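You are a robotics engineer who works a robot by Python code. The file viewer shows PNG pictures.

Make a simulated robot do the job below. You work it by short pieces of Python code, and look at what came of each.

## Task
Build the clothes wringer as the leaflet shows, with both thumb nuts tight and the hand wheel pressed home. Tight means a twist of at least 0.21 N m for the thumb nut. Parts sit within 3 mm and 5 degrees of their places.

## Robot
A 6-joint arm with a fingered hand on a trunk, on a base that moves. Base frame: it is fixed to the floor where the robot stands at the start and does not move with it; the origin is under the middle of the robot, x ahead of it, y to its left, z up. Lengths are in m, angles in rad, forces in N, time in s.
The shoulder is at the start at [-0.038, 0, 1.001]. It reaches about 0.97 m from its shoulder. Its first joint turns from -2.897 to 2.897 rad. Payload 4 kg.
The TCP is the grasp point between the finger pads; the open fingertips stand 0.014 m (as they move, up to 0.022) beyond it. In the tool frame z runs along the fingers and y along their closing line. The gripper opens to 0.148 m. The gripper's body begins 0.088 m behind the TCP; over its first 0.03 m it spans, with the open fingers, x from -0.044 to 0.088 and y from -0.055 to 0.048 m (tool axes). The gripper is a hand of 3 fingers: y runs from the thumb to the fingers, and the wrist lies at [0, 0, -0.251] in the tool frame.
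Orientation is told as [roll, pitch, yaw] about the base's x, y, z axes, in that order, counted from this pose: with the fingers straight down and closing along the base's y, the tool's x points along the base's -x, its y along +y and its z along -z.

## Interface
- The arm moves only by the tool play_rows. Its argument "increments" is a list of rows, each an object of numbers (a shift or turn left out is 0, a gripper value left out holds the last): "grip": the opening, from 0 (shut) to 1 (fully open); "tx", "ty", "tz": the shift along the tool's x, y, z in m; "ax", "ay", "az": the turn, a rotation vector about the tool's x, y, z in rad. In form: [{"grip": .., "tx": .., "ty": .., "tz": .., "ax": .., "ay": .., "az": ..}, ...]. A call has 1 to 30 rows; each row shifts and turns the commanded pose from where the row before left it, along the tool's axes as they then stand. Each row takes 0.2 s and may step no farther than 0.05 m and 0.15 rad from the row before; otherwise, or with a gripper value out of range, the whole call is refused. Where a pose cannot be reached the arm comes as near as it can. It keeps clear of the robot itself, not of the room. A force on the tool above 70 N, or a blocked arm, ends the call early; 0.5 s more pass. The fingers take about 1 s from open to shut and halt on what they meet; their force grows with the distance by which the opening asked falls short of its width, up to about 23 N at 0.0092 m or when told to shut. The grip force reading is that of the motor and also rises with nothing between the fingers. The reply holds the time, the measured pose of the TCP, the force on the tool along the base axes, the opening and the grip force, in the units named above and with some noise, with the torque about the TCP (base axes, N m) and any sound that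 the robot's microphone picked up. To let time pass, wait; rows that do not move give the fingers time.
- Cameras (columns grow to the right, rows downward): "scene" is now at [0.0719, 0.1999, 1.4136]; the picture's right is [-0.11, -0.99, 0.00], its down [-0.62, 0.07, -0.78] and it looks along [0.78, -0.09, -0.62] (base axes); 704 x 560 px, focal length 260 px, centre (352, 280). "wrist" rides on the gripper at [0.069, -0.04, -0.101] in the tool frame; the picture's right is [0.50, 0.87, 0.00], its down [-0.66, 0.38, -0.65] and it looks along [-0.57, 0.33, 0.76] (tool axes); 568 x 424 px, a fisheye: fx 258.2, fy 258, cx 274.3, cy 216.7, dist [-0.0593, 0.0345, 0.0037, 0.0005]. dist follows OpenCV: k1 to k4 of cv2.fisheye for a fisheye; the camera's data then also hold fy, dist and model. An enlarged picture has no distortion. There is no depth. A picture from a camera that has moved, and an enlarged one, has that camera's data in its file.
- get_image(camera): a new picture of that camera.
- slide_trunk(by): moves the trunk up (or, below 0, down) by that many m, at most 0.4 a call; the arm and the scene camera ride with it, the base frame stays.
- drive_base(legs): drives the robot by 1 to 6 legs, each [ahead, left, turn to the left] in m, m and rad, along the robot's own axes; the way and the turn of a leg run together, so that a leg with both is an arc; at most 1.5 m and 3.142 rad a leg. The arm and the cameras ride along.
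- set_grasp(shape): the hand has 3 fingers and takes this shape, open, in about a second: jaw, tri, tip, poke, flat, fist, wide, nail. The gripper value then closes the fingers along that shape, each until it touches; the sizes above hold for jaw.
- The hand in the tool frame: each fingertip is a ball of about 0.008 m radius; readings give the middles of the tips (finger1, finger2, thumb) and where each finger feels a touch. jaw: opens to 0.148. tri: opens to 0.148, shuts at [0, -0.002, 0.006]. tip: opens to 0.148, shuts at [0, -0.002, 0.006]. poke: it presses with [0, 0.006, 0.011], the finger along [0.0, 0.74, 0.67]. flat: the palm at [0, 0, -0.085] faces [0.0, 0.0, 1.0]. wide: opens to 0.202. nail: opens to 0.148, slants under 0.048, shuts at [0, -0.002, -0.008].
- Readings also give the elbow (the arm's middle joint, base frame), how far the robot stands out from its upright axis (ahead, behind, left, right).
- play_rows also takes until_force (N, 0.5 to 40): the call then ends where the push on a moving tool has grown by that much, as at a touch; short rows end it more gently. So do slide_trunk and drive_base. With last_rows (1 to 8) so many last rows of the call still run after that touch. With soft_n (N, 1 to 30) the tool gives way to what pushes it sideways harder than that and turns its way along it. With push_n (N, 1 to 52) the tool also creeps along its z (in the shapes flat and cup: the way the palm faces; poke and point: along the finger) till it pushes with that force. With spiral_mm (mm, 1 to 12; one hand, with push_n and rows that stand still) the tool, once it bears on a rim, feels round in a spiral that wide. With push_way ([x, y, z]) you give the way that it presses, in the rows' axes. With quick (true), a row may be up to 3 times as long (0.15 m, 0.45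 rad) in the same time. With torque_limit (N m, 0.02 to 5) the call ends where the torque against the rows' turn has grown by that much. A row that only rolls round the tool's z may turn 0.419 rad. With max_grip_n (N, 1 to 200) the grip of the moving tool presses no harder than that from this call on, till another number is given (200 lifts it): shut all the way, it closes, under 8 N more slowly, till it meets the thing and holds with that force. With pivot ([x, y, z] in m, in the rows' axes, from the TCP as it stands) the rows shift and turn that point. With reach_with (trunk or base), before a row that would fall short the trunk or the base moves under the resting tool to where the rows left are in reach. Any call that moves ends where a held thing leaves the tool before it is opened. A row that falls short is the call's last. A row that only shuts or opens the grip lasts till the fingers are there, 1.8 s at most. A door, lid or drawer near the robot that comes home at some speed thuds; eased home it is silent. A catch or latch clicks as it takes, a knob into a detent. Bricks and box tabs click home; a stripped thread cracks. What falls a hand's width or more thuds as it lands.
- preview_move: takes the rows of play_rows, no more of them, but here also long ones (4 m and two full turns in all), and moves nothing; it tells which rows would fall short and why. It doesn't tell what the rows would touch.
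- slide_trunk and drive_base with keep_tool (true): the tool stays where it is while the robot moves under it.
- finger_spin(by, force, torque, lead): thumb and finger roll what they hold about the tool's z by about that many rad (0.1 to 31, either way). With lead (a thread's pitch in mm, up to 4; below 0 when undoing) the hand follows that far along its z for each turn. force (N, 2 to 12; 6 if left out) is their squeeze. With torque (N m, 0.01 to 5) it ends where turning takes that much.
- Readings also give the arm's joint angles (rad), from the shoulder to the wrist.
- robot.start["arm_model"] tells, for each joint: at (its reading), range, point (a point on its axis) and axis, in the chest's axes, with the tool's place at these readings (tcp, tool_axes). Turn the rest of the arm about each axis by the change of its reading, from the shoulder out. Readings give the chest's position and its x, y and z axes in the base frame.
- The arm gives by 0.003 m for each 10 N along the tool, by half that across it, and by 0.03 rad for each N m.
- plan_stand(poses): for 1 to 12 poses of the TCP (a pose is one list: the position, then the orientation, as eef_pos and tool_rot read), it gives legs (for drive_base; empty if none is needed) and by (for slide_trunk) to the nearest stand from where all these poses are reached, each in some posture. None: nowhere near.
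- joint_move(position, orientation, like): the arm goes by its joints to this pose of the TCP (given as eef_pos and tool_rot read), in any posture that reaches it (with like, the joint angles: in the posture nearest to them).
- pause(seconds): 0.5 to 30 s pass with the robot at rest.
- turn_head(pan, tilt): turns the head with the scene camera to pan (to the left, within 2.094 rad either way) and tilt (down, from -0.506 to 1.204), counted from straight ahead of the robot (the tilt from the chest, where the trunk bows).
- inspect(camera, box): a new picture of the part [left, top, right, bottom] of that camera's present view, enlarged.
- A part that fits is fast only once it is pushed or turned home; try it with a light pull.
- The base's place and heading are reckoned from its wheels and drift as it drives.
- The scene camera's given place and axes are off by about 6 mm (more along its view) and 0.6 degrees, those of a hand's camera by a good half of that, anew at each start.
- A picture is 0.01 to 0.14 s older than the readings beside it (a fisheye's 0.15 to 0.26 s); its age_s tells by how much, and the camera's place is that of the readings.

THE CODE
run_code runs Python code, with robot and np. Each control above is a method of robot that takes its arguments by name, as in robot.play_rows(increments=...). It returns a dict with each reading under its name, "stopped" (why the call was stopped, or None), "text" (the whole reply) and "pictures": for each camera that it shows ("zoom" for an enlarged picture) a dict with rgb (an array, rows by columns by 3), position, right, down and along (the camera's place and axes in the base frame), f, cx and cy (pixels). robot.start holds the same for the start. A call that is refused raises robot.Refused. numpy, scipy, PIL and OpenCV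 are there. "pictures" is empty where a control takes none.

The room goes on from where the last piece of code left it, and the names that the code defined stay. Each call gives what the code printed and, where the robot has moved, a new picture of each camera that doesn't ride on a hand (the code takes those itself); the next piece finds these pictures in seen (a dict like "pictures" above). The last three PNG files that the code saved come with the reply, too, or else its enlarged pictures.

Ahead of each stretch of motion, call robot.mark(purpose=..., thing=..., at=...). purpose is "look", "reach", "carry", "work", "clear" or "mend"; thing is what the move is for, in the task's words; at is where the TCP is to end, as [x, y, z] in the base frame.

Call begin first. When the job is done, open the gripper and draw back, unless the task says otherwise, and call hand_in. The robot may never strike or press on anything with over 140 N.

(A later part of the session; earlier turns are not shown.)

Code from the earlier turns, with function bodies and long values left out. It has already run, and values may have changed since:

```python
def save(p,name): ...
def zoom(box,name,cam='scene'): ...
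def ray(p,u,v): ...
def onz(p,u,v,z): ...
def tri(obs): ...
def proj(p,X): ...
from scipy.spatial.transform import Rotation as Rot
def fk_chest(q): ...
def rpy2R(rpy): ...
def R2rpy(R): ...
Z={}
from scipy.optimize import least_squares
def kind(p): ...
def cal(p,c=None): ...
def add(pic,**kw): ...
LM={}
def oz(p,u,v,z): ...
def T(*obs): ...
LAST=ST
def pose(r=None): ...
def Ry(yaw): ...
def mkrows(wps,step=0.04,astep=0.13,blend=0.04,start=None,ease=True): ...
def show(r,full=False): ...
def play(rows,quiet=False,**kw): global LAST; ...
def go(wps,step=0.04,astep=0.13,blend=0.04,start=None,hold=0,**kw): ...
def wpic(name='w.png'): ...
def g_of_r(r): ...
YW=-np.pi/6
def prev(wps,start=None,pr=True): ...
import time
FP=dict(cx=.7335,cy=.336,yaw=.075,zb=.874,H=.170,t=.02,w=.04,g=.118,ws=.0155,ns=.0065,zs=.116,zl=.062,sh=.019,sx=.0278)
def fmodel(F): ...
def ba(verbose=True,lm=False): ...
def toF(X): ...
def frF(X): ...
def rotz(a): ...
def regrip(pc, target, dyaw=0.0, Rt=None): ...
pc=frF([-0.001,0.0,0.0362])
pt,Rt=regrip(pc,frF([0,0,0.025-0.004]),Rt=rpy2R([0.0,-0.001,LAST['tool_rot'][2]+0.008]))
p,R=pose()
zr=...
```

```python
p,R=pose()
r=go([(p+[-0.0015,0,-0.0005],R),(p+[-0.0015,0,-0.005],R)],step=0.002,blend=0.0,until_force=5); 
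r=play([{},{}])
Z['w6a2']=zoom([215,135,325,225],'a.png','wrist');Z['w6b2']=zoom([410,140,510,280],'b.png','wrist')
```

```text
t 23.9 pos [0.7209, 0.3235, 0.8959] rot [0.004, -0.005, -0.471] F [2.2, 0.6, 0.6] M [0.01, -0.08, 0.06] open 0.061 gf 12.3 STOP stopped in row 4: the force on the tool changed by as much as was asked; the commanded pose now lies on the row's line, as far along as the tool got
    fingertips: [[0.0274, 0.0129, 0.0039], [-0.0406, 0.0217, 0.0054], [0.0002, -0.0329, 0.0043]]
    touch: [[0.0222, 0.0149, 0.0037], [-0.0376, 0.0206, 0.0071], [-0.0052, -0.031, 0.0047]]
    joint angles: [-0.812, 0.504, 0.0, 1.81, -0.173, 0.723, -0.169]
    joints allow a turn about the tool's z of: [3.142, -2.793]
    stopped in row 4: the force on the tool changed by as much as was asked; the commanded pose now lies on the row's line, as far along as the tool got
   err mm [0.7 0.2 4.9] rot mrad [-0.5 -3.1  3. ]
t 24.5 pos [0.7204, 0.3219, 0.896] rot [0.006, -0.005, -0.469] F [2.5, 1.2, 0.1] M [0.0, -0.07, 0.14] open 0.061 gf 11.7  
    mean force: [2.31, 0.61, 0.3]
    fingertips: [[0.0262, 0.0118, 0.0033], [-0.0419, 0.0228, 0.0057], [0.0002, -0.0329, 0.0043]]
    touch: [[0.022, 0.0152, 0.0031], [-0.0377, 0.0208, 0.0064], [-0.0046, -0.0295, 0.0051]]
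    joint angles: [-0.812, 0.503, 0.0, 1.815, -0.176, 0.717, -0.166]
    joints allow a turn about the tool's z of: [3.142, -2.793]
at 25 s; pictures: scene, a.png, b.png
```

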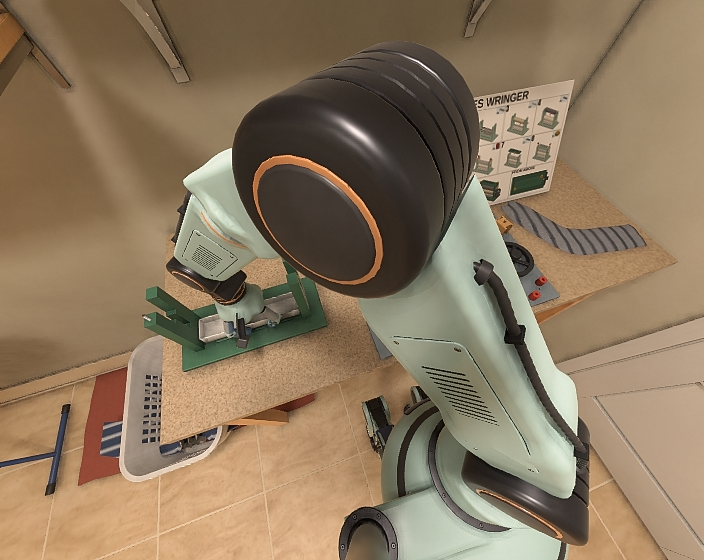

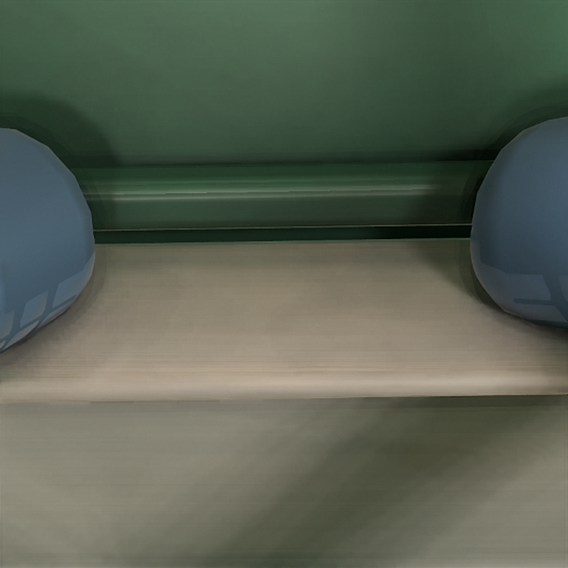

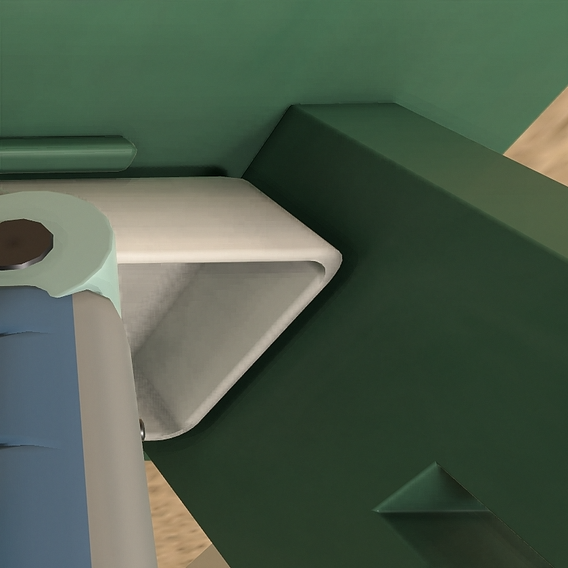

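```python
p,R=pose()
robot.mark(purpose='clear',thing='drip tray',at=[float(p[0]),float(p[1]),1.09])
r=play([{'grip':0.60}],max_grip_n=200)
p,R=pose()
r=go([(p+[0,0,0.03],R,0.62),([p[0],p[1],1.09],Ry(YW+0.072),0.62)],blend=0.0); time.sleep(0.5)
W7=wpic(None); Z['w7']=zoom([160,45,420,200],'a.png','wrist'); Z['s7']=zoom([185,270,325,365],'b.png')
```

```text
t 25.8 pos [0.7196, 0.3232, 0.8952] rot [0.004, -0.004, -0.471] F [0.1, 0.0, 0.2] M [0.0, -0.01, -0.01] open 0.0895 gf 0.0  
    mean force: [0.78, 0.27, 0.34]
    fingertips: [[0.0444, 0.026, 0.0056], [-0.0469, 0.0268, 0.0057], [0.0005, -0.0515, 0.0055]]
    joint angles: [-0.812, 0.503, 0.0, 1.815, -0.175, 0.719, -0.166]
    joints allow a turn about the tool's z of: [3.142, -2.793]
t 27.6 pos [0.7202, 0.3228, 1.0923] rot [0.001, 0.001, -0.455] F [0.4, 0.7, 0.2] M [-0.01, 0.01, 0.02] open 0.0915 gf 0.1  
    fingertips: [[0.0457, 0.0259, 0.0061], [-0.0469, 0.0268, 0.0057], [-0.0003, -0.0542, 0.0059]]
    joint angles: [-0.857, 0.255, 0.0, 1.587, -0.126, 1.201, -0.225]
    joints allow a turn about the tool's z of: [3.142, -2.793]
   err mm [ 0.6 -0.4  2.3] rot mrad [ 1.3  0.5 -3.4]
at 28 s; pictures: scene, a.png, b.png
```

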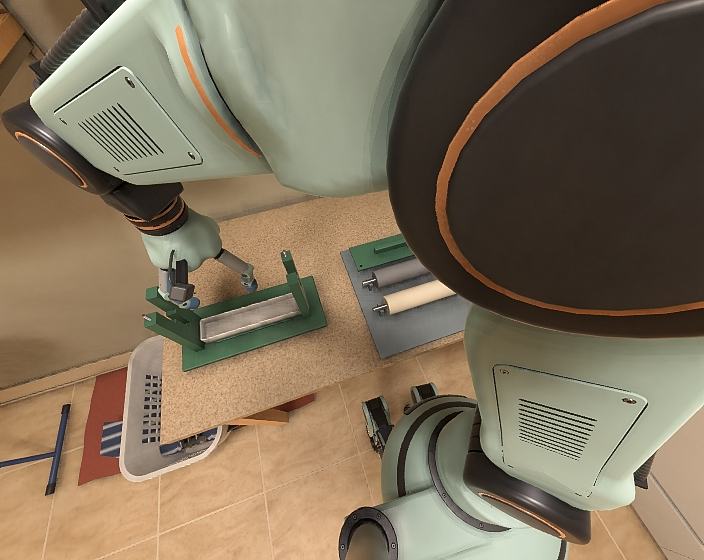

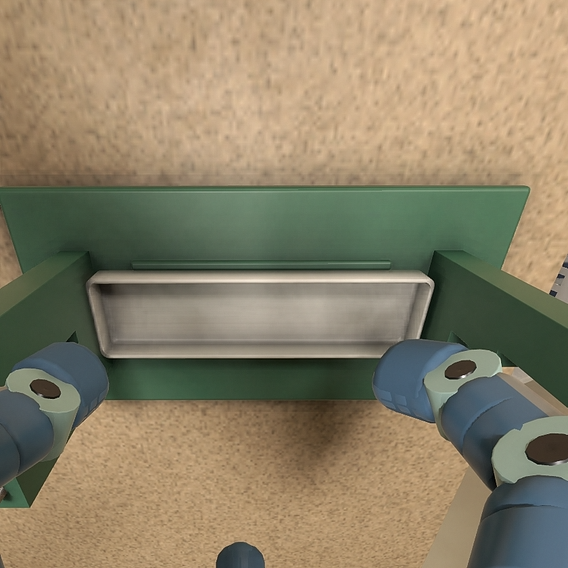

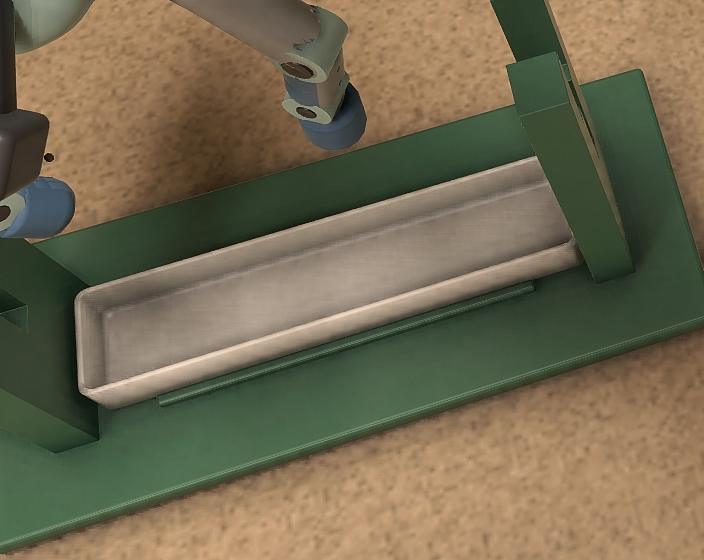

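```python
for h in (0.026,0.029):
    zr=FP['zb']+h
    print(h,'s',toF([oz(Z['s7'],u,v,zr) for u,v in [(78,380),(75,300),(100,390),(560,244),(95,286),(530,157)]]).round(4)[:,:2].tolist())
    print('  w',toF([oz(Z['w7'],u,v,zr) for u,v in [(87,290),(101,350),(433,290),(110,281),(420,281),(115,358),(370,358)]]).round(4)[:,:2].tolist())
Z['r2']=zoom([355,245,435,325],'a.png')
print(LM['peg1'],LM['tBL'])
print('axle end R',T((Z['axle'],503,255),(Z['waxle'],135,131),(Z['w2b'],225,319)))
print('axle end L',T((Z['roll'],131,461),(Z['w2c'],166,183)))
print('upper R',T((Z['small'],133,365),(Z['waxle'],168,468)),'upper L',T((Z['roll'],85,342),(Z['w1top'],509,332),(Z['w3a'],14,333)))
```

```text
0.026 s [[-0.02, 0.1149], [0.0206, 0.1144], [-0.0281, 0.1056], [-0.026, -0.1089], [0.0248, 0.1051], [0.0248, -0.1051]]
  w [[-0.0199, -0.1194], [0.0218, -0.1195], [-0.0191, 0.1159], [-0.0255, -0.1025], [-0.0247, 0.1055], [0.028, -0.1102], [0.0285, 0.0829]]
0.029 s [[-0.0215, 0.1135], [0.019, 0.113], [-0.0295, 0.1042], [-0.0274, -0.1092], [0.0231, 0.1037], [0.0231, -0.1054]]
  w [[-0.0207, -0.1184], [0.0206, -0.1184], [-0.0199, 0.1146], [-0.0262, -0.1016], [-0.0254, 0.1043], [0.0267, -0.1093], [0.0272, 0.0819]]
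[ 0.6840688  -0.32217251  0.87027484] [0.8735656  0.05682943 0.88556774]
axle end R (array([ 0.6941789 , -0.27868524,  0.89584177]), [0.0005, 0.0006, 0.0002])
axle end L (array([0.6705533 , 0.04743605, 0.89818222]), [0.0001, 0.0001])
upper R (array([ 0.76793212, -0.2354212 ,  0.89467069]), [0.0002, 0.0002]) upper L (array([0.74916285, 0.05166876, 0.89460549]), [0.0016, 0.0008, 0.001])
at 28 s; pictures: a.png
```

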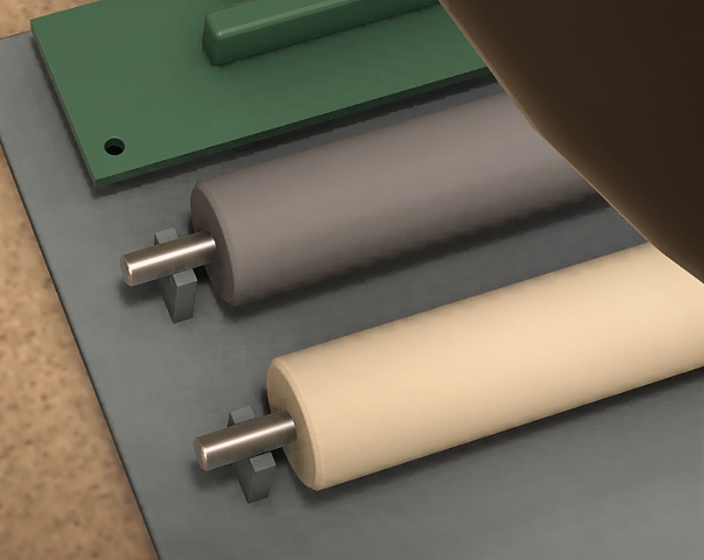

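```python
th=0.069; ex=np.array([np.cos(th),np.sin(th),0]); ey=np.array([-np.sin(th),np.cos(th),0])
rc=np.array([0.6815,-0.097,0.896]); pg=rc-0.012*ex-0.004*ey+[0,0,0.004]; Rg=Ry(YW+th)
robot.mark(purpose='reach',thing='lower (cream) roller',at=pg.tolist())
wp=[([0.715,0.10,1.095],Rg,0.6),([pg[0]+0.005,pg[1]+0.02,1.02],Rg,0.58),(pg+[0,0,0.055],Rg,0.575)]
prev(wp)
r=go(wp,blend=0.08,step=0.042); time.sleep(0.6)
W8=wpic(); Z['w8']=zoom([110,130,440,330],'a.png','wrist'); Z['s8']=zoom([365,230,505,330],'b.png')
```

```text
every row is in reach
t 30.7 pos [0.6685, -0.1019, 0.9545] rot [0.001, 0.002, -0.455] F [0.2, -0.3, -0.2] M [0.0, -0.05, 0.0] open 0.0857 gf 0.1  
    fingertips: [[0.0436, 0.0252, 0.0062], [-0.0445, 0.025, 0.0054], [0.0001, -0.0515, 0.0064]]
    joint angles: [0.229, -0.04, 0.0, 2.41, 0.061, 0.621, -1.398]
    joints allow a turn about the tool's z of: [4.363, -1.571]
   err mm [-1.3 -0.1 -0.5] rot mrad [ 1.8  1.4 -0.4]
at 31 s; pictures: scene, w.png, a.png, b.png
```

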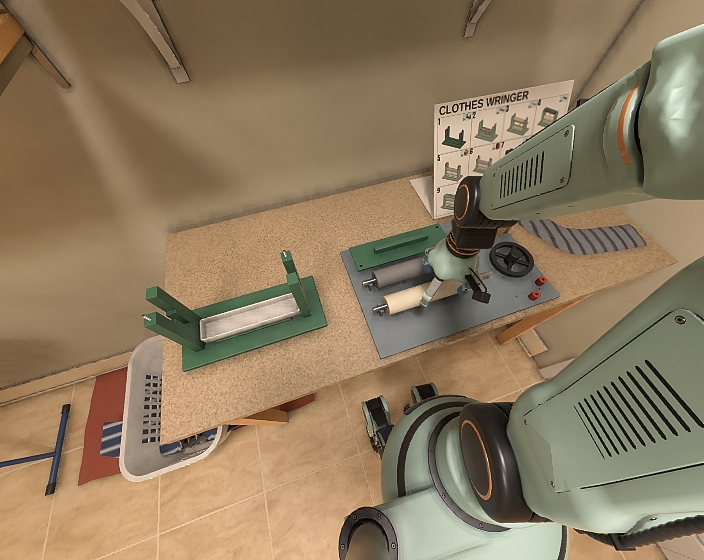

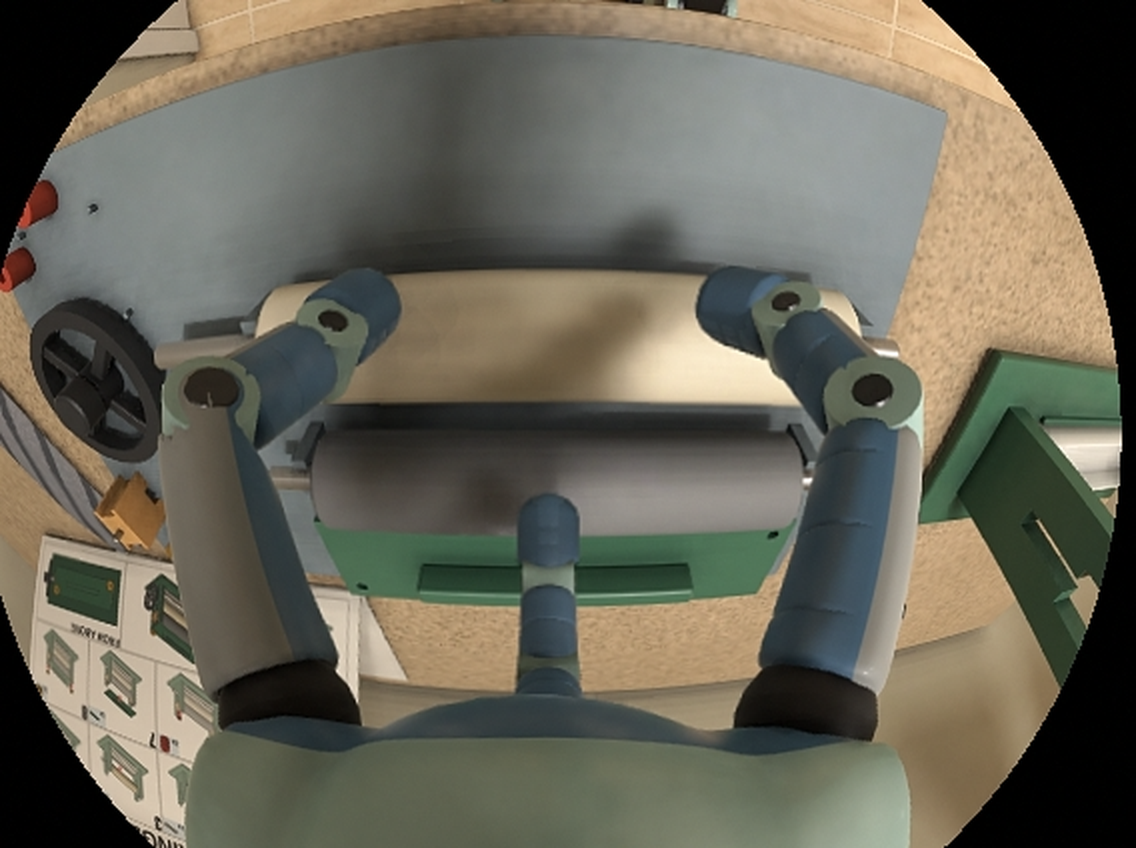

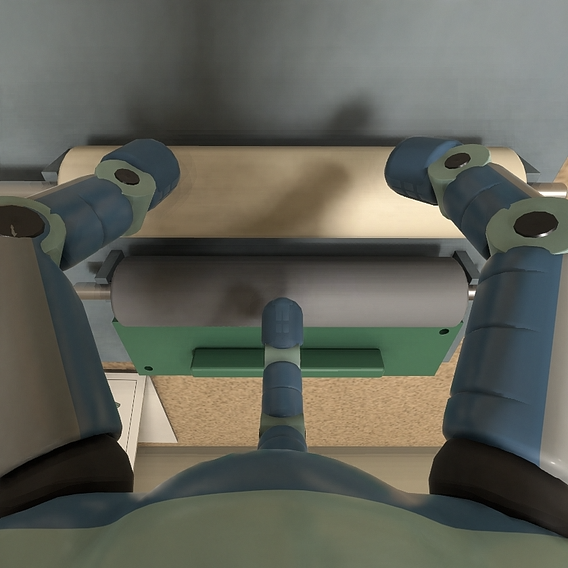

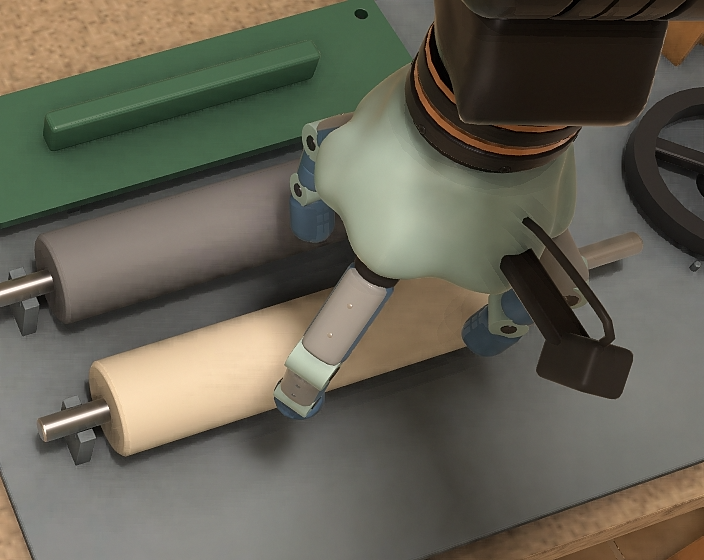

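```python
def cyl(pic,e1,e2,r=None,z=None):
    # two silhouette lines (each two pixels) -> axis point nearest camera & direction
    q=cal(pic); o=q['position']; n=[]
    for e in (e1,e2):
        a=ray(q,*e[0])[1]; b=ray(q,*e[1])[1]; m=np.cross(a,b); n.append(m/np.linalg.norm(m))
    if n[0]@n[1]<0: n[1]=-n[1]
    d=np.cross(n[0],n[1]); d/=np.linalg.norm(d); nm=n[0]+n[1]; nm/=np.linalg.norm(nm)
    w=np.cross(d,nm); 
    if w@q['along']<0: w=-w
    half=np.arccos(n[0]@n[1])/2
    L=r/np.sin(half) if r else (z-o[2])/w[2]
    return (o+w*L).round(4),d.round(4),round(L*np.sin(half),4)
print(cyl(Z['w8'],[(80,146),(500,146)],[(130,238),(450,238.5)],z=0.896))
print(cyl(Z['w8'],[(125,256),(450,257)],[(125,326.5),(450,327)],z=0.896))
print(cyl(Z['w2e'],[(310,386),(560,385)],[(310,530),(560,530)],z=0.896))
p,R=pose(); u=R@np.array([-0.866,0.5,0]); v=R@np.array([0.5,0.866,0])
def onplane(pic,uu,vv,p0,n):
    o,d=ray(cal(pic),uu,vv); return o+d*((p0-o)@n)/(d@n)
for nm,(a,b),off in [('distal',(298,190),0.009),('mid',(311,142),0.010),('tip',(313,222),0.0)]:
    X=onplane(Z['s8'],a,b,p+v*off,v)-p; print(nm,round(X@u,4),round(X[2],4))
print('ends',[oz(Z['w8'],a,b,0.896).round(4) for a,b in [(111,292),(468,292)]])
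print(proj(cal(Z['w8']),[LM['hL'],LM['hR']]))
```

```text
(array([ 0.6816, -0.0982,  0.896 ]), array([ 6.900e-02, -9.976e-01, -3.000e-04]), np.float64(0.0241))
(array([ 0.7576, -0.0961,  0.896 ]), array([ 0.0595, -0.9982,  0.0089]), np.float64(0.0238))
(array([ 0.6895, -0.2136,  0.896 ]), array([ 0.0709, -0.9974, -0.0091]), np.float64(0.0239))
distal 0.0607 0.0132
mid 0.0638 0.0476
tip 0.0525 -0.0069
ends [array([ 0.7667, -0.2116,  0.896 ]), array([0.7491, 0.0321, 0.896 ])]
[[441.30549514 331.57665355]
 [147.73837967 367.1293569 ]]
at 31 s; pictures: none, as the robot has not moved
```

```python
r=go([([0.6682,-0.1005,0.8995],Rg)],step=0.02)
r=play([{'grip':0.2}],max_grip_n=200)
r=play([{},{}])
```

```text
t 32.0 pos [0.6684, -0.099, 0.9] rot [0.002, -0.003, -0.455] F [-2.3, -0.2, 2.7] M [0.0, -0.2, 0.01] open 0.0843 gf 0.1  
    fingertips: [[0.0436, 0.0252, 0.0062], [-0.0415, 0.0241, 0.0061], [0.0001, -0.0515, 0.0064]]
    touch: [-, [-0.0592, 0.0347, -0.0079], -]
    joint angles: [0.216, 0.108, 0.0, 2.459, 0.084, 0.421, -1.412]
    joints allow a turn about the tool's z of: [4.363, -1.571]
   err mm [0.2 1.5 0.5] rot mrad [ 0.5 -3.6 -0.4]
t 33.1 pos [0.6693, -0.0994, 0.8986] rot [0.0, 0.003, -0.455] F [-3.0, -1.9, -0.6] M [-0.08, 0.06, -0.17] open 0.0481 gf 23.6  
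    mean force: [-0.53, -0.49, 0.78]
    fingertips: [[0.0207, 0.0087, 0.0047], [-0.0372, 0.0214, 0.006], [0.0002, -0.0275, 0.0052]]
    touch: [[0.0172, 0.011, 0.0019], [-0.0312, 0.0188, 0.0062], [-0.0044, -0.026, 0.0013]]
    joint angles: [0.216, 0.115, 0.0, 2.456, 0.08, 0.422, -1.407]
    joints allow a turn about the tool's z of: [4.363, -1.571]
t 33.6 pos [0.668, -0.0989, 0.8965] rot [-0.002, 0.005, -0.461] F [-4.1, -2.3, -0.9] M [-0.08, 0.06, -0.23] open 0.0475 gf 23.3  
    mean force: [-4.15, -2.28, -0.12]
    fingertips: [[0.0166, 0.0036, 0.0011], [-0.0356, 0.0213, 0.0059], [0.0007, -0.0241, 0.0031]]
    touch: [[0.0127, 0.006, -0.0002], [-0.0314, 0.0205, 0.0068], [-0.0039, -0.0218, 0.0008]]
    joint angles: [0.216, 0.119, 0.0, 2.457, 0.075, 0.422, -1.396]
    joints allow a turn about the tool's z of: [4.363, -1.571]
at 34 s; pictures: scene
```

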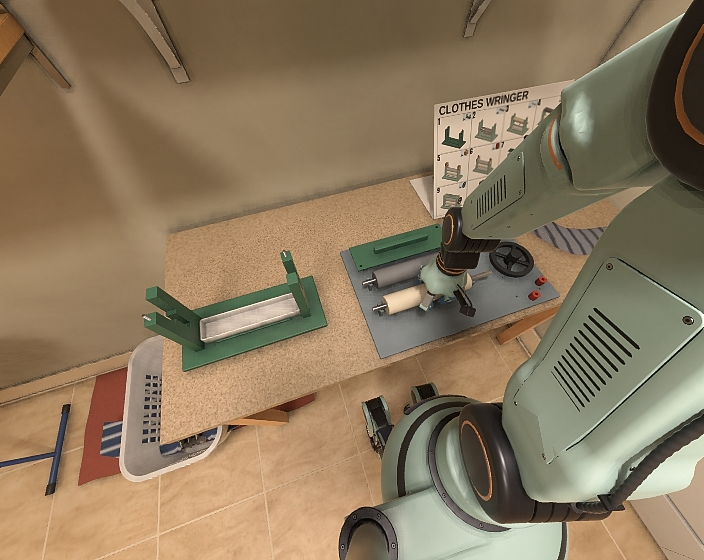

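```python
robot.mark(purpose='carry',thing='lower (cream) roller',at=[0.722,0.335,0.94])
p,R=pose()
r=go([(p+[0,0,0.045],Rg)],step=0.015,hold=2)
W9=wpic(); Z['s9']=zoom([365,230,505,330],'b.png')
```

```text
t 35.1 pos [0.6696, -0.1006, 0.9443] rot [-0.004, -0.008, -0.445] F [0.6, -0.7, -7.3] M [-0.04, 0.1, -0.02] open 0.0429 gf 23.5  
    mean force: [-0.24, 0.47, -7.14]
    fingertips: [[0.0141, -0.001, -0.0013], [-0.0349, 0.0248, 0.0068], [-0.0005, -0.02, 0.003]]
    touch: [[0.0101, 0.0015, -0.0023], [-0.031, 0.0224, 0.0055], [-0.0043, -0.0174, 0.002]]
    joint angles: [0.22, -0.016, 0.0, 2.426, 0.049, 0.576, -1.389]
    joints allow a turn about the tool's z of: [4.363, -1.571]
   err mm [ 1.6 -1.7  2.8] rot mrad [-7.1 -5.5  9.6]
at 35 s; pictures: scene, w.png, b.png
```

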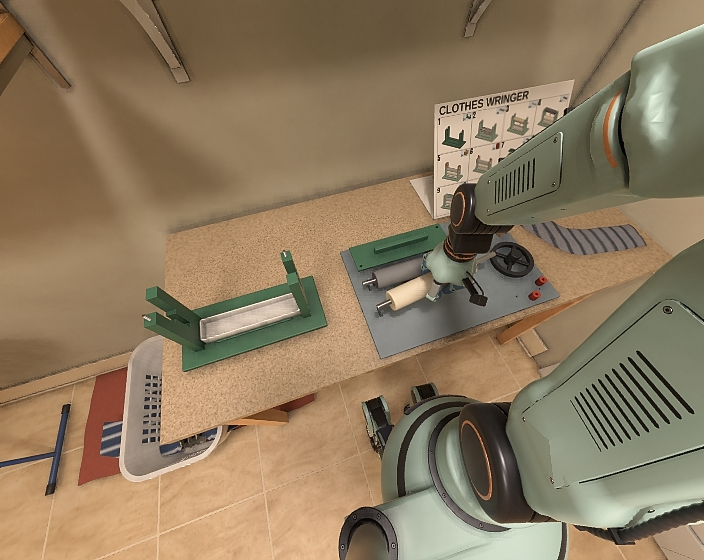

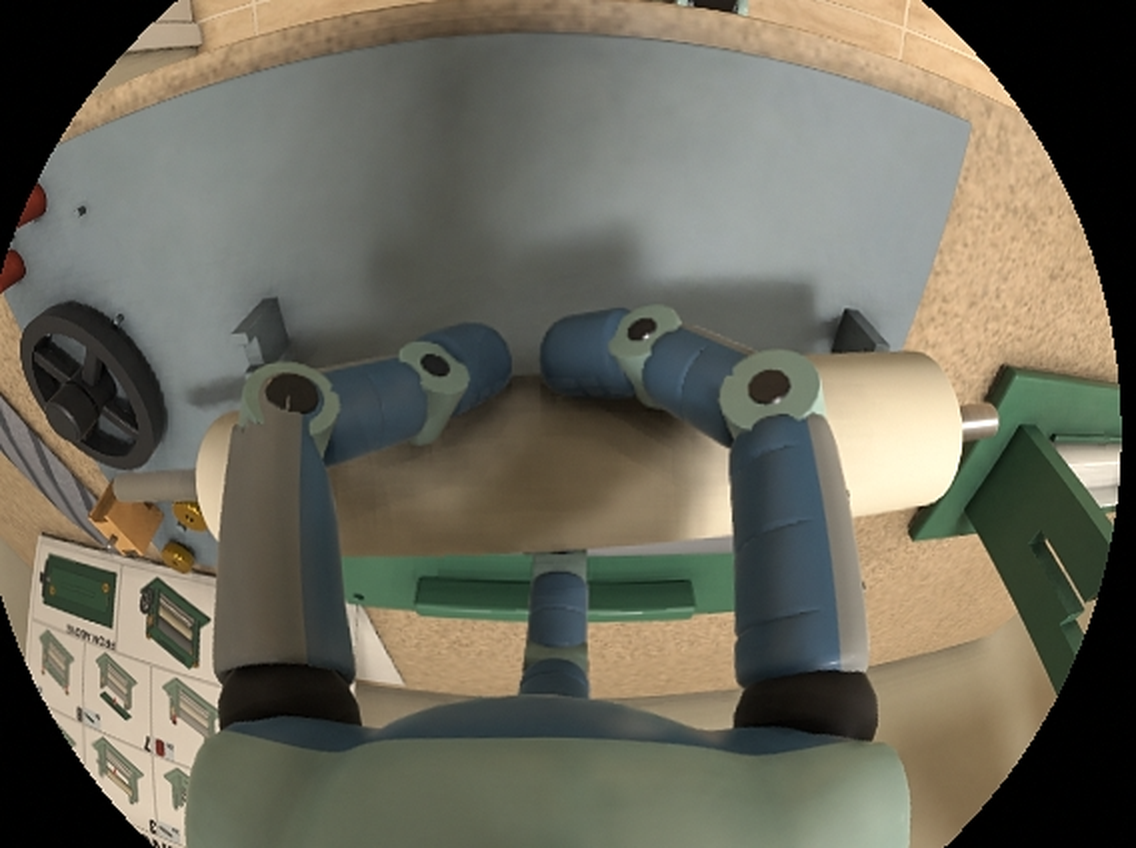

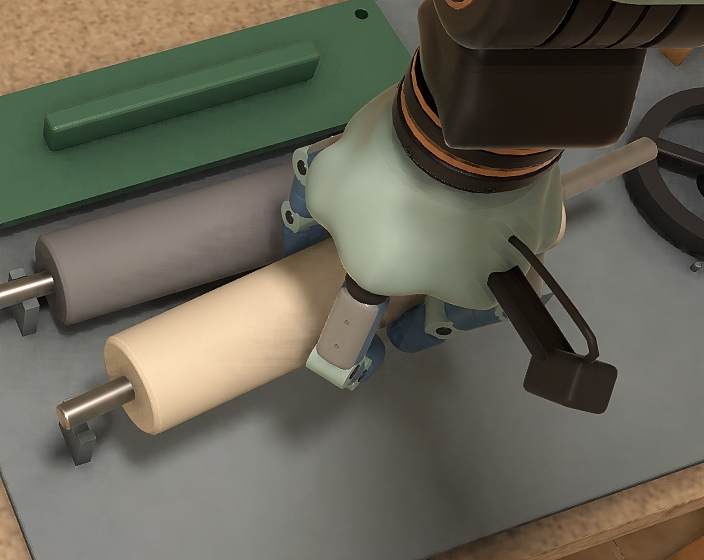

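```python
Z['w9L']=zoom([440,165,510,260],'a.png','wrist'); Z['w9R']=zoom([48,200,125,280],'b.png','wrist'); Z['s9']=zoom([365,230,505,330],'c.png')
r=robot.pause(seconds=1.0); LAST=r; show(r)
```

```text
t 36.1 pos [0.6695, -0.1006, 0.9442] rot [-0.004, -0.008, -0.445] F [-0.5, 0.2, -6.6] M [-0.04, 0.11, -0.01] open 0.0429 gf 23.5  
    mean force: [-0.24, -0.08, -7.15]
    fingertips: [[0.0141, -0.001, -0.0013], [-0.036, 0.0241, 0.0066], [-0.0001, -0.0193, 0.0033]]
    touch: [[0.0092, 0.0019, -0.0003], [-0.0329, 0.0207, 0.0059], [-0.0042, -0.017, 0.0022]]
    joint angles: [0.22, -0.016, 0.0, 2.426, 0.049, 0.576, -1.389]
at 36 s; pictures: scene, a.png, b.png, c.png
```

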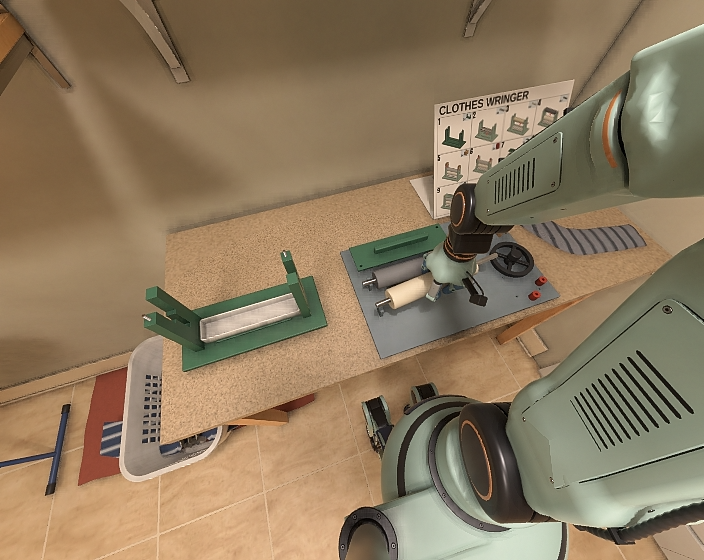

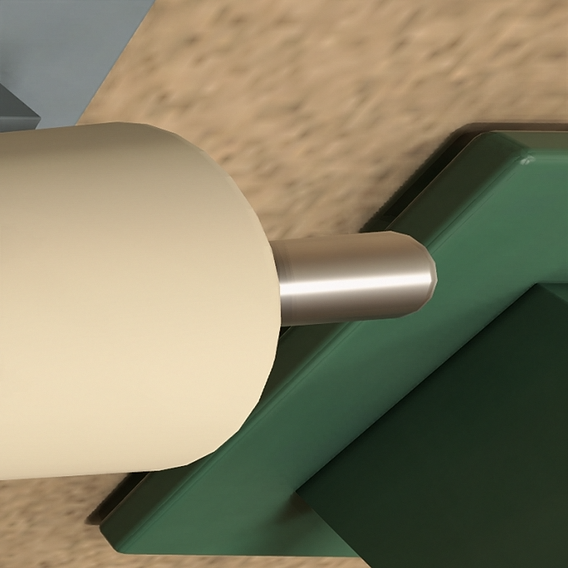

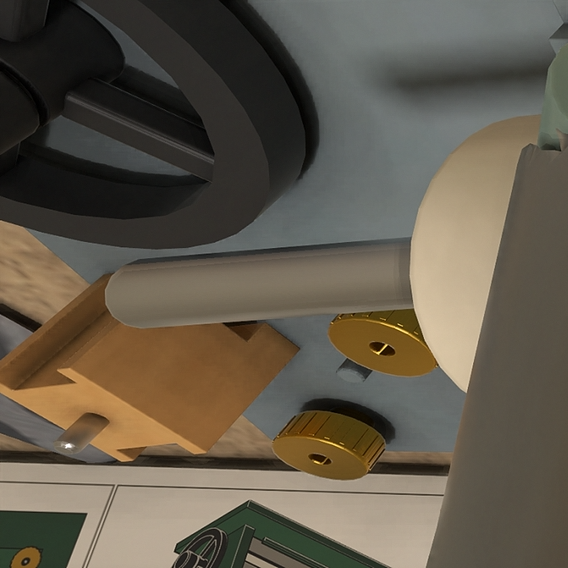

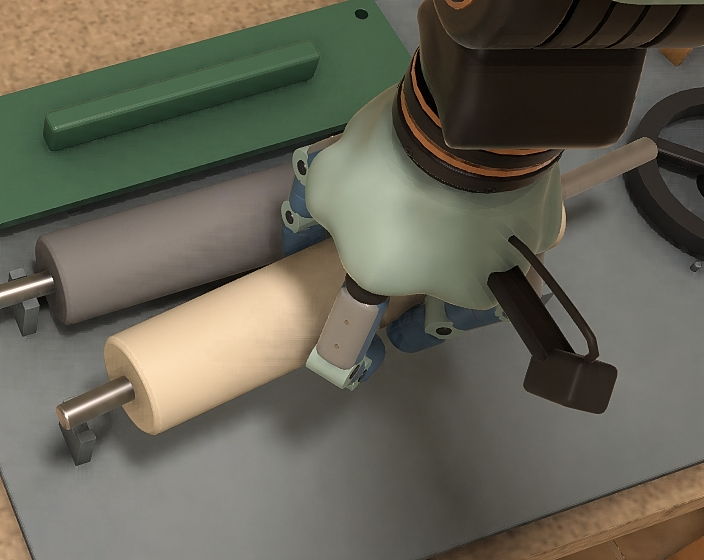

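```python
AL=T((Z['w9L'],402,275),(Z['s9'],63,417)); AR=T((Z['w9R'],137,296),(Z['s9'],647,150)); print(AL,AR)
d=AL[0]-AR[0]; print(np.linalg.norm(d),'yaw',np.arctan2(-d[0],d[1]),'tilt',np.arcsin(d[2]/np.linalg.norm(d)))
p,R=pose(); print(R.T@(AL[0]-p),R.T@(AR[0]-p))
print(cyl(Z['w9L'],[(5,132),(100,123)],[(5,478),(130,471)],r=0.024))
print(cyl(Z['w9R'],[(140,263),(405,239)],[(140,327),(405,308)],r=0.006))
```

```text
(array([0.65525452, 0.04691558, 0.94749805]), [0.0001, 0.0001]) (array([ 0.71806053, -0.27193356,  0.94776244]), [0.0004, 0.0004])
0.32497606080264746 yaw 0.19448734102903217 tilt -0.0008135749167952499
[ 0.07632854  0.12700041 -0.00441683] [-0.11760787 -0.13375365 -0.00208668]
(array([ 0.6838, -0.0835,  0.9439]), array([ 0.2074, -0.9781, -0.0171]), np.float64(0.024))
(array([ 0.6725, -0.0742,  0.9533]), array([ 0.2716, -0.9593, -0.078 ]), np.float64(0.006))
at 36 s; pictures: none, as the robot has not moved
```

```python
p,R=pose(); dn=d/np.linalg.norm(d)
bc=AL[0]-dn*0.1435; HOLD=dict(L=R.T@(AL[0]-p),R=R.T@(AR[0]-p),c=R.T@(bc-p))
pt,Rt=regrip(bc,frF([0,0,0.232]),dyaw=FP['yaw']-0.1945); print(pt,R2rpy(Rt))
wp=[([0.69,-0.085,1.03],R),([0.715,0.03,1.105],),(pt,Rt)]
prev(wp)
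r=go(wp,blend=0.07,step=0.032); time.sleep(0.8)
W10=wpic(); Z['s10a']=zoom([105,262,205,358],'a.png'); Z['s10b']=zoom([235,215,335,310],'b.png')
```

```text
[0.72247017 0.33375984 1.09745052] [-0.004      -0.008      -0.56712345]
every row is in reach
t 40.2 pos [0.7233, 0.3351, 1.0964] rot [-0.005, -0.003, -0.565] F [0.5, -0.5, -7.0] M [-0.03, 0.14, 0.01] open 0.0434 gf 23.0  
    fingertips: [[0.013, -0.0002, -0.0006], [-0.0368, 0.0233, 0.0079], [0.0006, -0.0181, 0.0017]]
    touch: [[0.0087, 0.003, -0.0003], [-0.0326, 0.0219, 0.0051], [-0.0042, -0.0149, 0.0009]]
    joint angles: [-0.871, 0.284, 0.0, 1.532, -0.131, 1.234, -0.099]
    joints allow a turn about the tool's z of: [2.967, -2.793]
   err mm [ 0.8  1.3 -1.1] rot mrad [1.8 4.8 2.1]
at 40 s; pictures: scene, w.png, a.png, b.png
```

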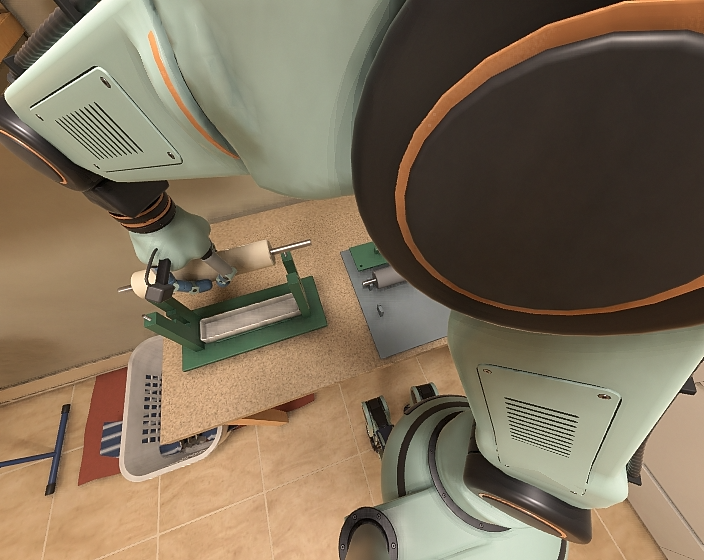

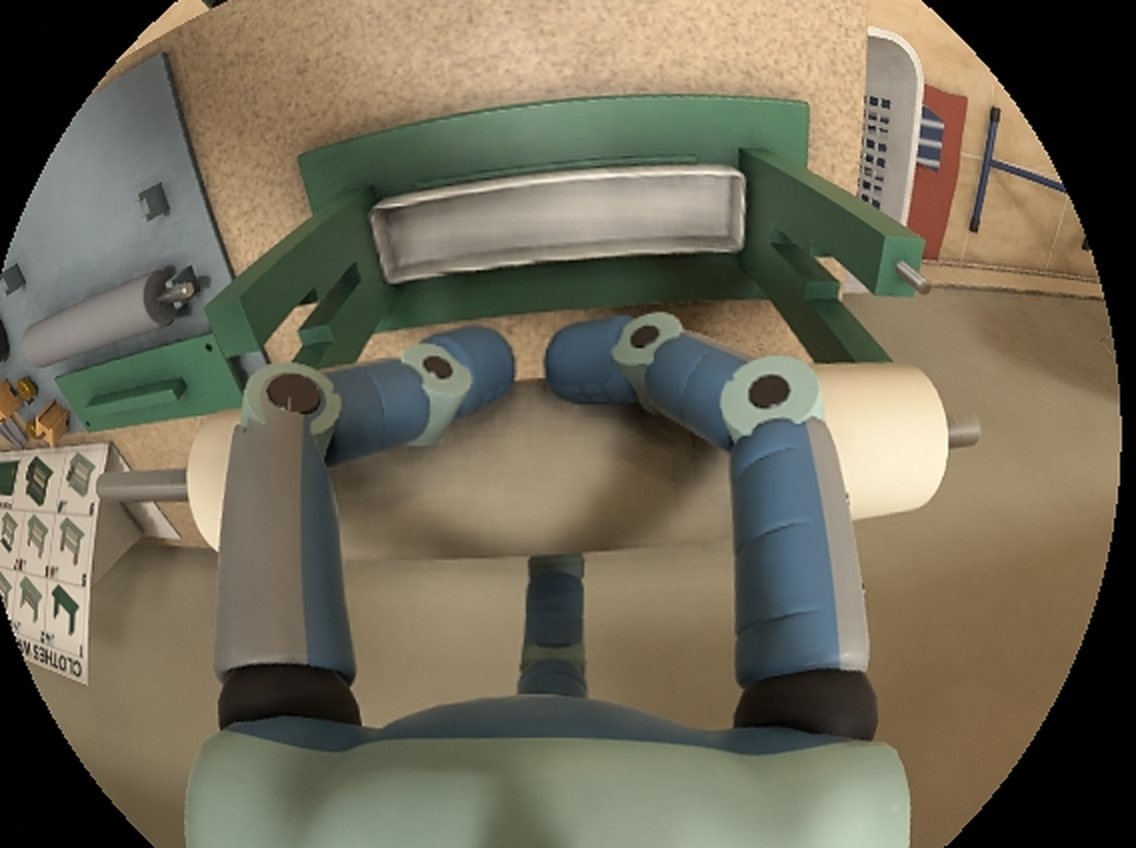

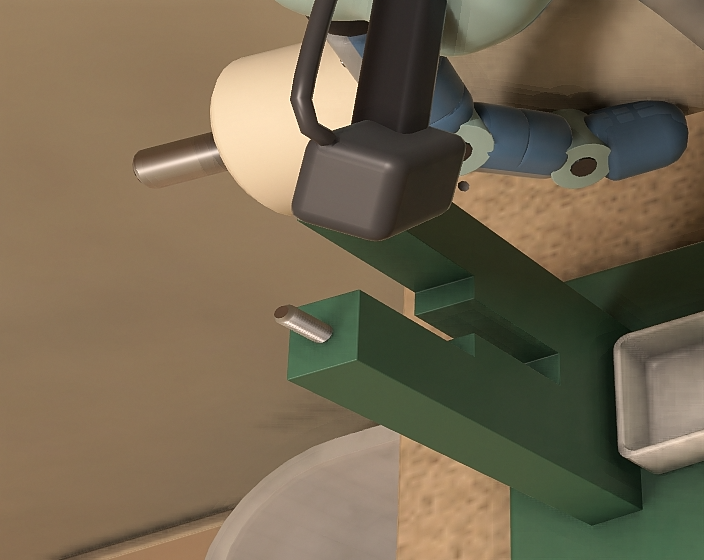

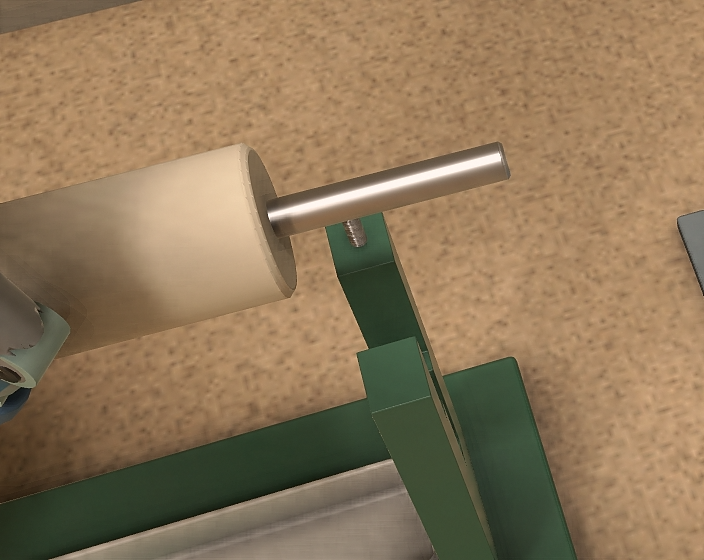

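```python
Z['w10L']=zoom([432,168,502,262],'a.png','wrist'); Z['w10R']=zoom([42,200,119,280],'b.png','wrist')
```

```text
at 40 s; pictures: a.png, b.png
```

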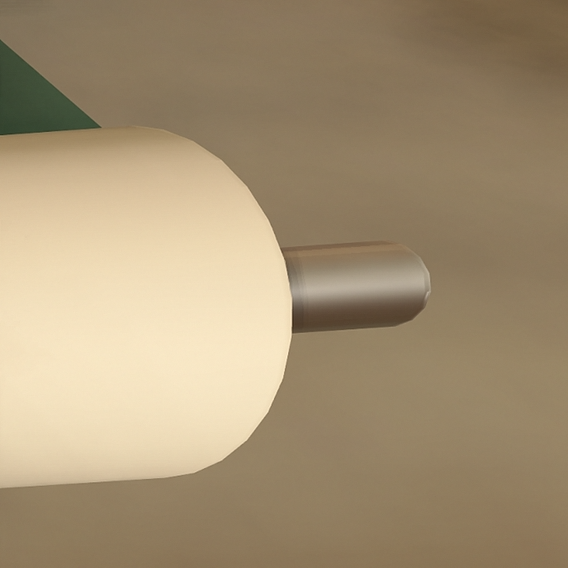

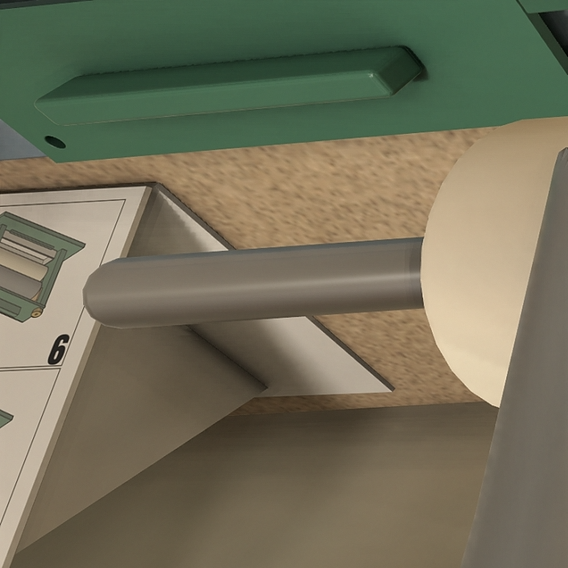

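```python
def axfit(obsL,obsR,L,x0L,x0R):
    def f(x):
        res=[(proj(cal(p),x[:3])[0]-[u,v]) for p,u,v in obsL]+[(proj(cal(p),x[3:])[0]-[u,v]) for p,u,v in obsR]
        return np.concatenate(res+[[(np.linalg.norm(x[:3]-x[3:])-L)/0.0004]])
    s=least_squares(f,np.concatenate([x0L,x0R]),x_scale=.001); return s.x[:3],s.x[3:],s.fun.round(1)
p,R=pose()
aL,aR,res=axfit([(Z['w10L'],394,283),(Z['s10a'],148,168)],[(Z['w10R'],117,294),(Z['s10b'],505,160)],0.3255,p+R@HOLD['L'],p+R@HOLD['R'])
print(toF(aL),toF(aR),res, toF(p+R@HOLD['L']),toF(p+R@HOLD['R']))
def online(pic,u,v,A,B):
    o,dd=ray(cal(pic),u,v); e=(B-A)/np.linalg.norm(B-A); s=np.linalg.lstsq(np.stack([e,-dd],1),o-A,rcond=None)[0]; return s[0]
print('right face from right end',online(Z['s10b'],273,219,aR,aL))
print('orig left face from left end',online(Z['r2'],292,424,np.array([0.6715,0.0485,0.896]),np.array([0.694,-0.2787,0.896])),online(Z['r2'],201,455,np.array([0.6715,0.0485,0.896]),np.array([0.694,-0.2787,0.896])))
```

```text
[0.00830861 0.14338589 0.2261741 ] [-0.00409072 -0.18180413  0.23555563] [ 0.1  0.1  0.3  0.2 -0.1 -1.  -0.7 -1.7  0.2] [0.00062978 0.14479961 0.23108745] [ 0.00131353 -0.18017542  0.2306429 ]
right face from right end 0.07136582334370205
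orig left face from left end 0.03441101510663179 0.00041976240201264844
at 40 s; pictures: none, as the robot has not moved
```

```python
def axfit(obsL,obsR,L,x0L,x0R,sil=()):
    rays=[(ray(cal(p),u,v),r_,p['f']) for p,r_,pts in sil for u,v in pts]
    def f(x):
        res=[(proj(cal(p),x[:3])[0]-[u,v])/2 for p,u,v in obsL]+[(proj(cal(p),x[3:])[0]-[u,v])/2 for p,u,v in obsR]
        e=x[:3]-x[3:]; e/=np.linalg.norm(e); s=[]
        for (o,dd),r_,ff in rays:
            n=np.cross(e,dd); n/=np.linalg.norm(n); s.append((abs((x[:3]-o)@n)-r_)/0.0003)
        return np.concatenate(res+[[(np.linalg.norm(x[:3]-x[3:])-L)/0.0004],s])
    s=least_squares(f,np.concatenate([x0L,x0R]),x_scale=.001); return s.x[:3],s.x[3:],s.fun.round(1)
aL,aR,res=axfit([(Z['w10L'],394,283),(Z['s10a'],148,168)],[(Z['w10R'],117,294),(Z['s10b'],505,160)],0.3255,aL,aR,
 sil=[(Z['w10L'],.024,[(5,135),(125,127),(5,487),(160,477)]),(Z['w10L'],.006,[(300,247),(375,241),(300,332),(380,327)]),(Z['w10R'],.006,[(130,258),(410,238),(130,328),(410,309)]),
      (Z['s10b'],.024,[(5,202),(230,145),(70,355),(280,298)]),(Z['s10b'],.006,[(280,198),(490,144),(290,235),(500,180)]),(Z['s10a'],.024,[(250,56),(295,45)])])
print(toF(aL),toF(aR),res)
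```

```text
[0.00918972 0.14451327 0.22503811] [-0.00459377 -0.18093078  0.23587497] [-0.9 -0.5 -0.3  0.3 -0.  -0.9 -1.6 -0.2  1.  -1.7 -2.1 -1.1 -1.2 -1.5
 -1.1 -0.4 -0.3 -1.6 -1.3  0.3  0.1 -1.1 -0.5  0.2 -1.7 -2.4 -2.   0.2
 -0.7 -1.8 -2. ]
at 40 s; pictures: none, as the robot has not moved
```

```python
def align_axle(aL,aR,cdist,target,frac=1.0):
    p,R=pose(); e=(aL-aR)/np.linalg.norm(aL-aR); ey=rotz(FP['yaw'])@np.array([0,1.,0])
    ax=np.cross(e,ey); Rc=Rot.from_rotvec(ax*frac).as_matrix(); bc=aL-e*cdist
    HOLD.update(L=R.T@(aL-p),R=R.T@(aR-p))
    return regrip(bc,frF(target),Rt=Rc@R)
pt,Rt=align_axle(aL,aR,0.144,[0,0,0.135]); print(pt,R2rpy(Rt))
r=go([(pt+[0,0,0.07],Rt),(pt,Rt)],step=0.016,blend=0); time.sleep(0.8)
W11=wpic(None); Z['s11a']=zoom([135,280,215,355],'a.png'); Z['s11b']=zoom([255,240,335,315],'b.png'); Z['w11L']=zoom([425,160,505,270],'c.png','wrist')
```

```text
[0.72046379 0.3335439  1.00144926] [ 0.0221344   0.01621483 -0.52252528]
t 42.2 pos [0.7202, 0.3335, 1.0021] rot [0.021, 0.011, -0.525] F [0.0, -0.7, -7.3] M [-0.03, 0.12, -0.01] open 0.0426 gf 23.3  
    fingertips: [[0.0132, 0.0007, -0.0007], [-0.0362, 0.025, 0.0074], [0.0002, -0.0183, 0.0024]]
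    touch: [[0.0094, 0.0029, -0.001], [-0.033, 0.0217, 0.006], [-0.0035, -0.0159, 0.002]]
    joint angles: [-0.841, 0.349, 0.0, 1.716, -0.122, 0.956, -0.145]
    joints allow a turn about the tool's z of: [3.142, -2.793]
   err mm [-0.3 -0.   0.7] rot mrad [-3.6 -3.9 -2.5]
at 42 s; pictures: scene, a.png, b.png, c.png
```

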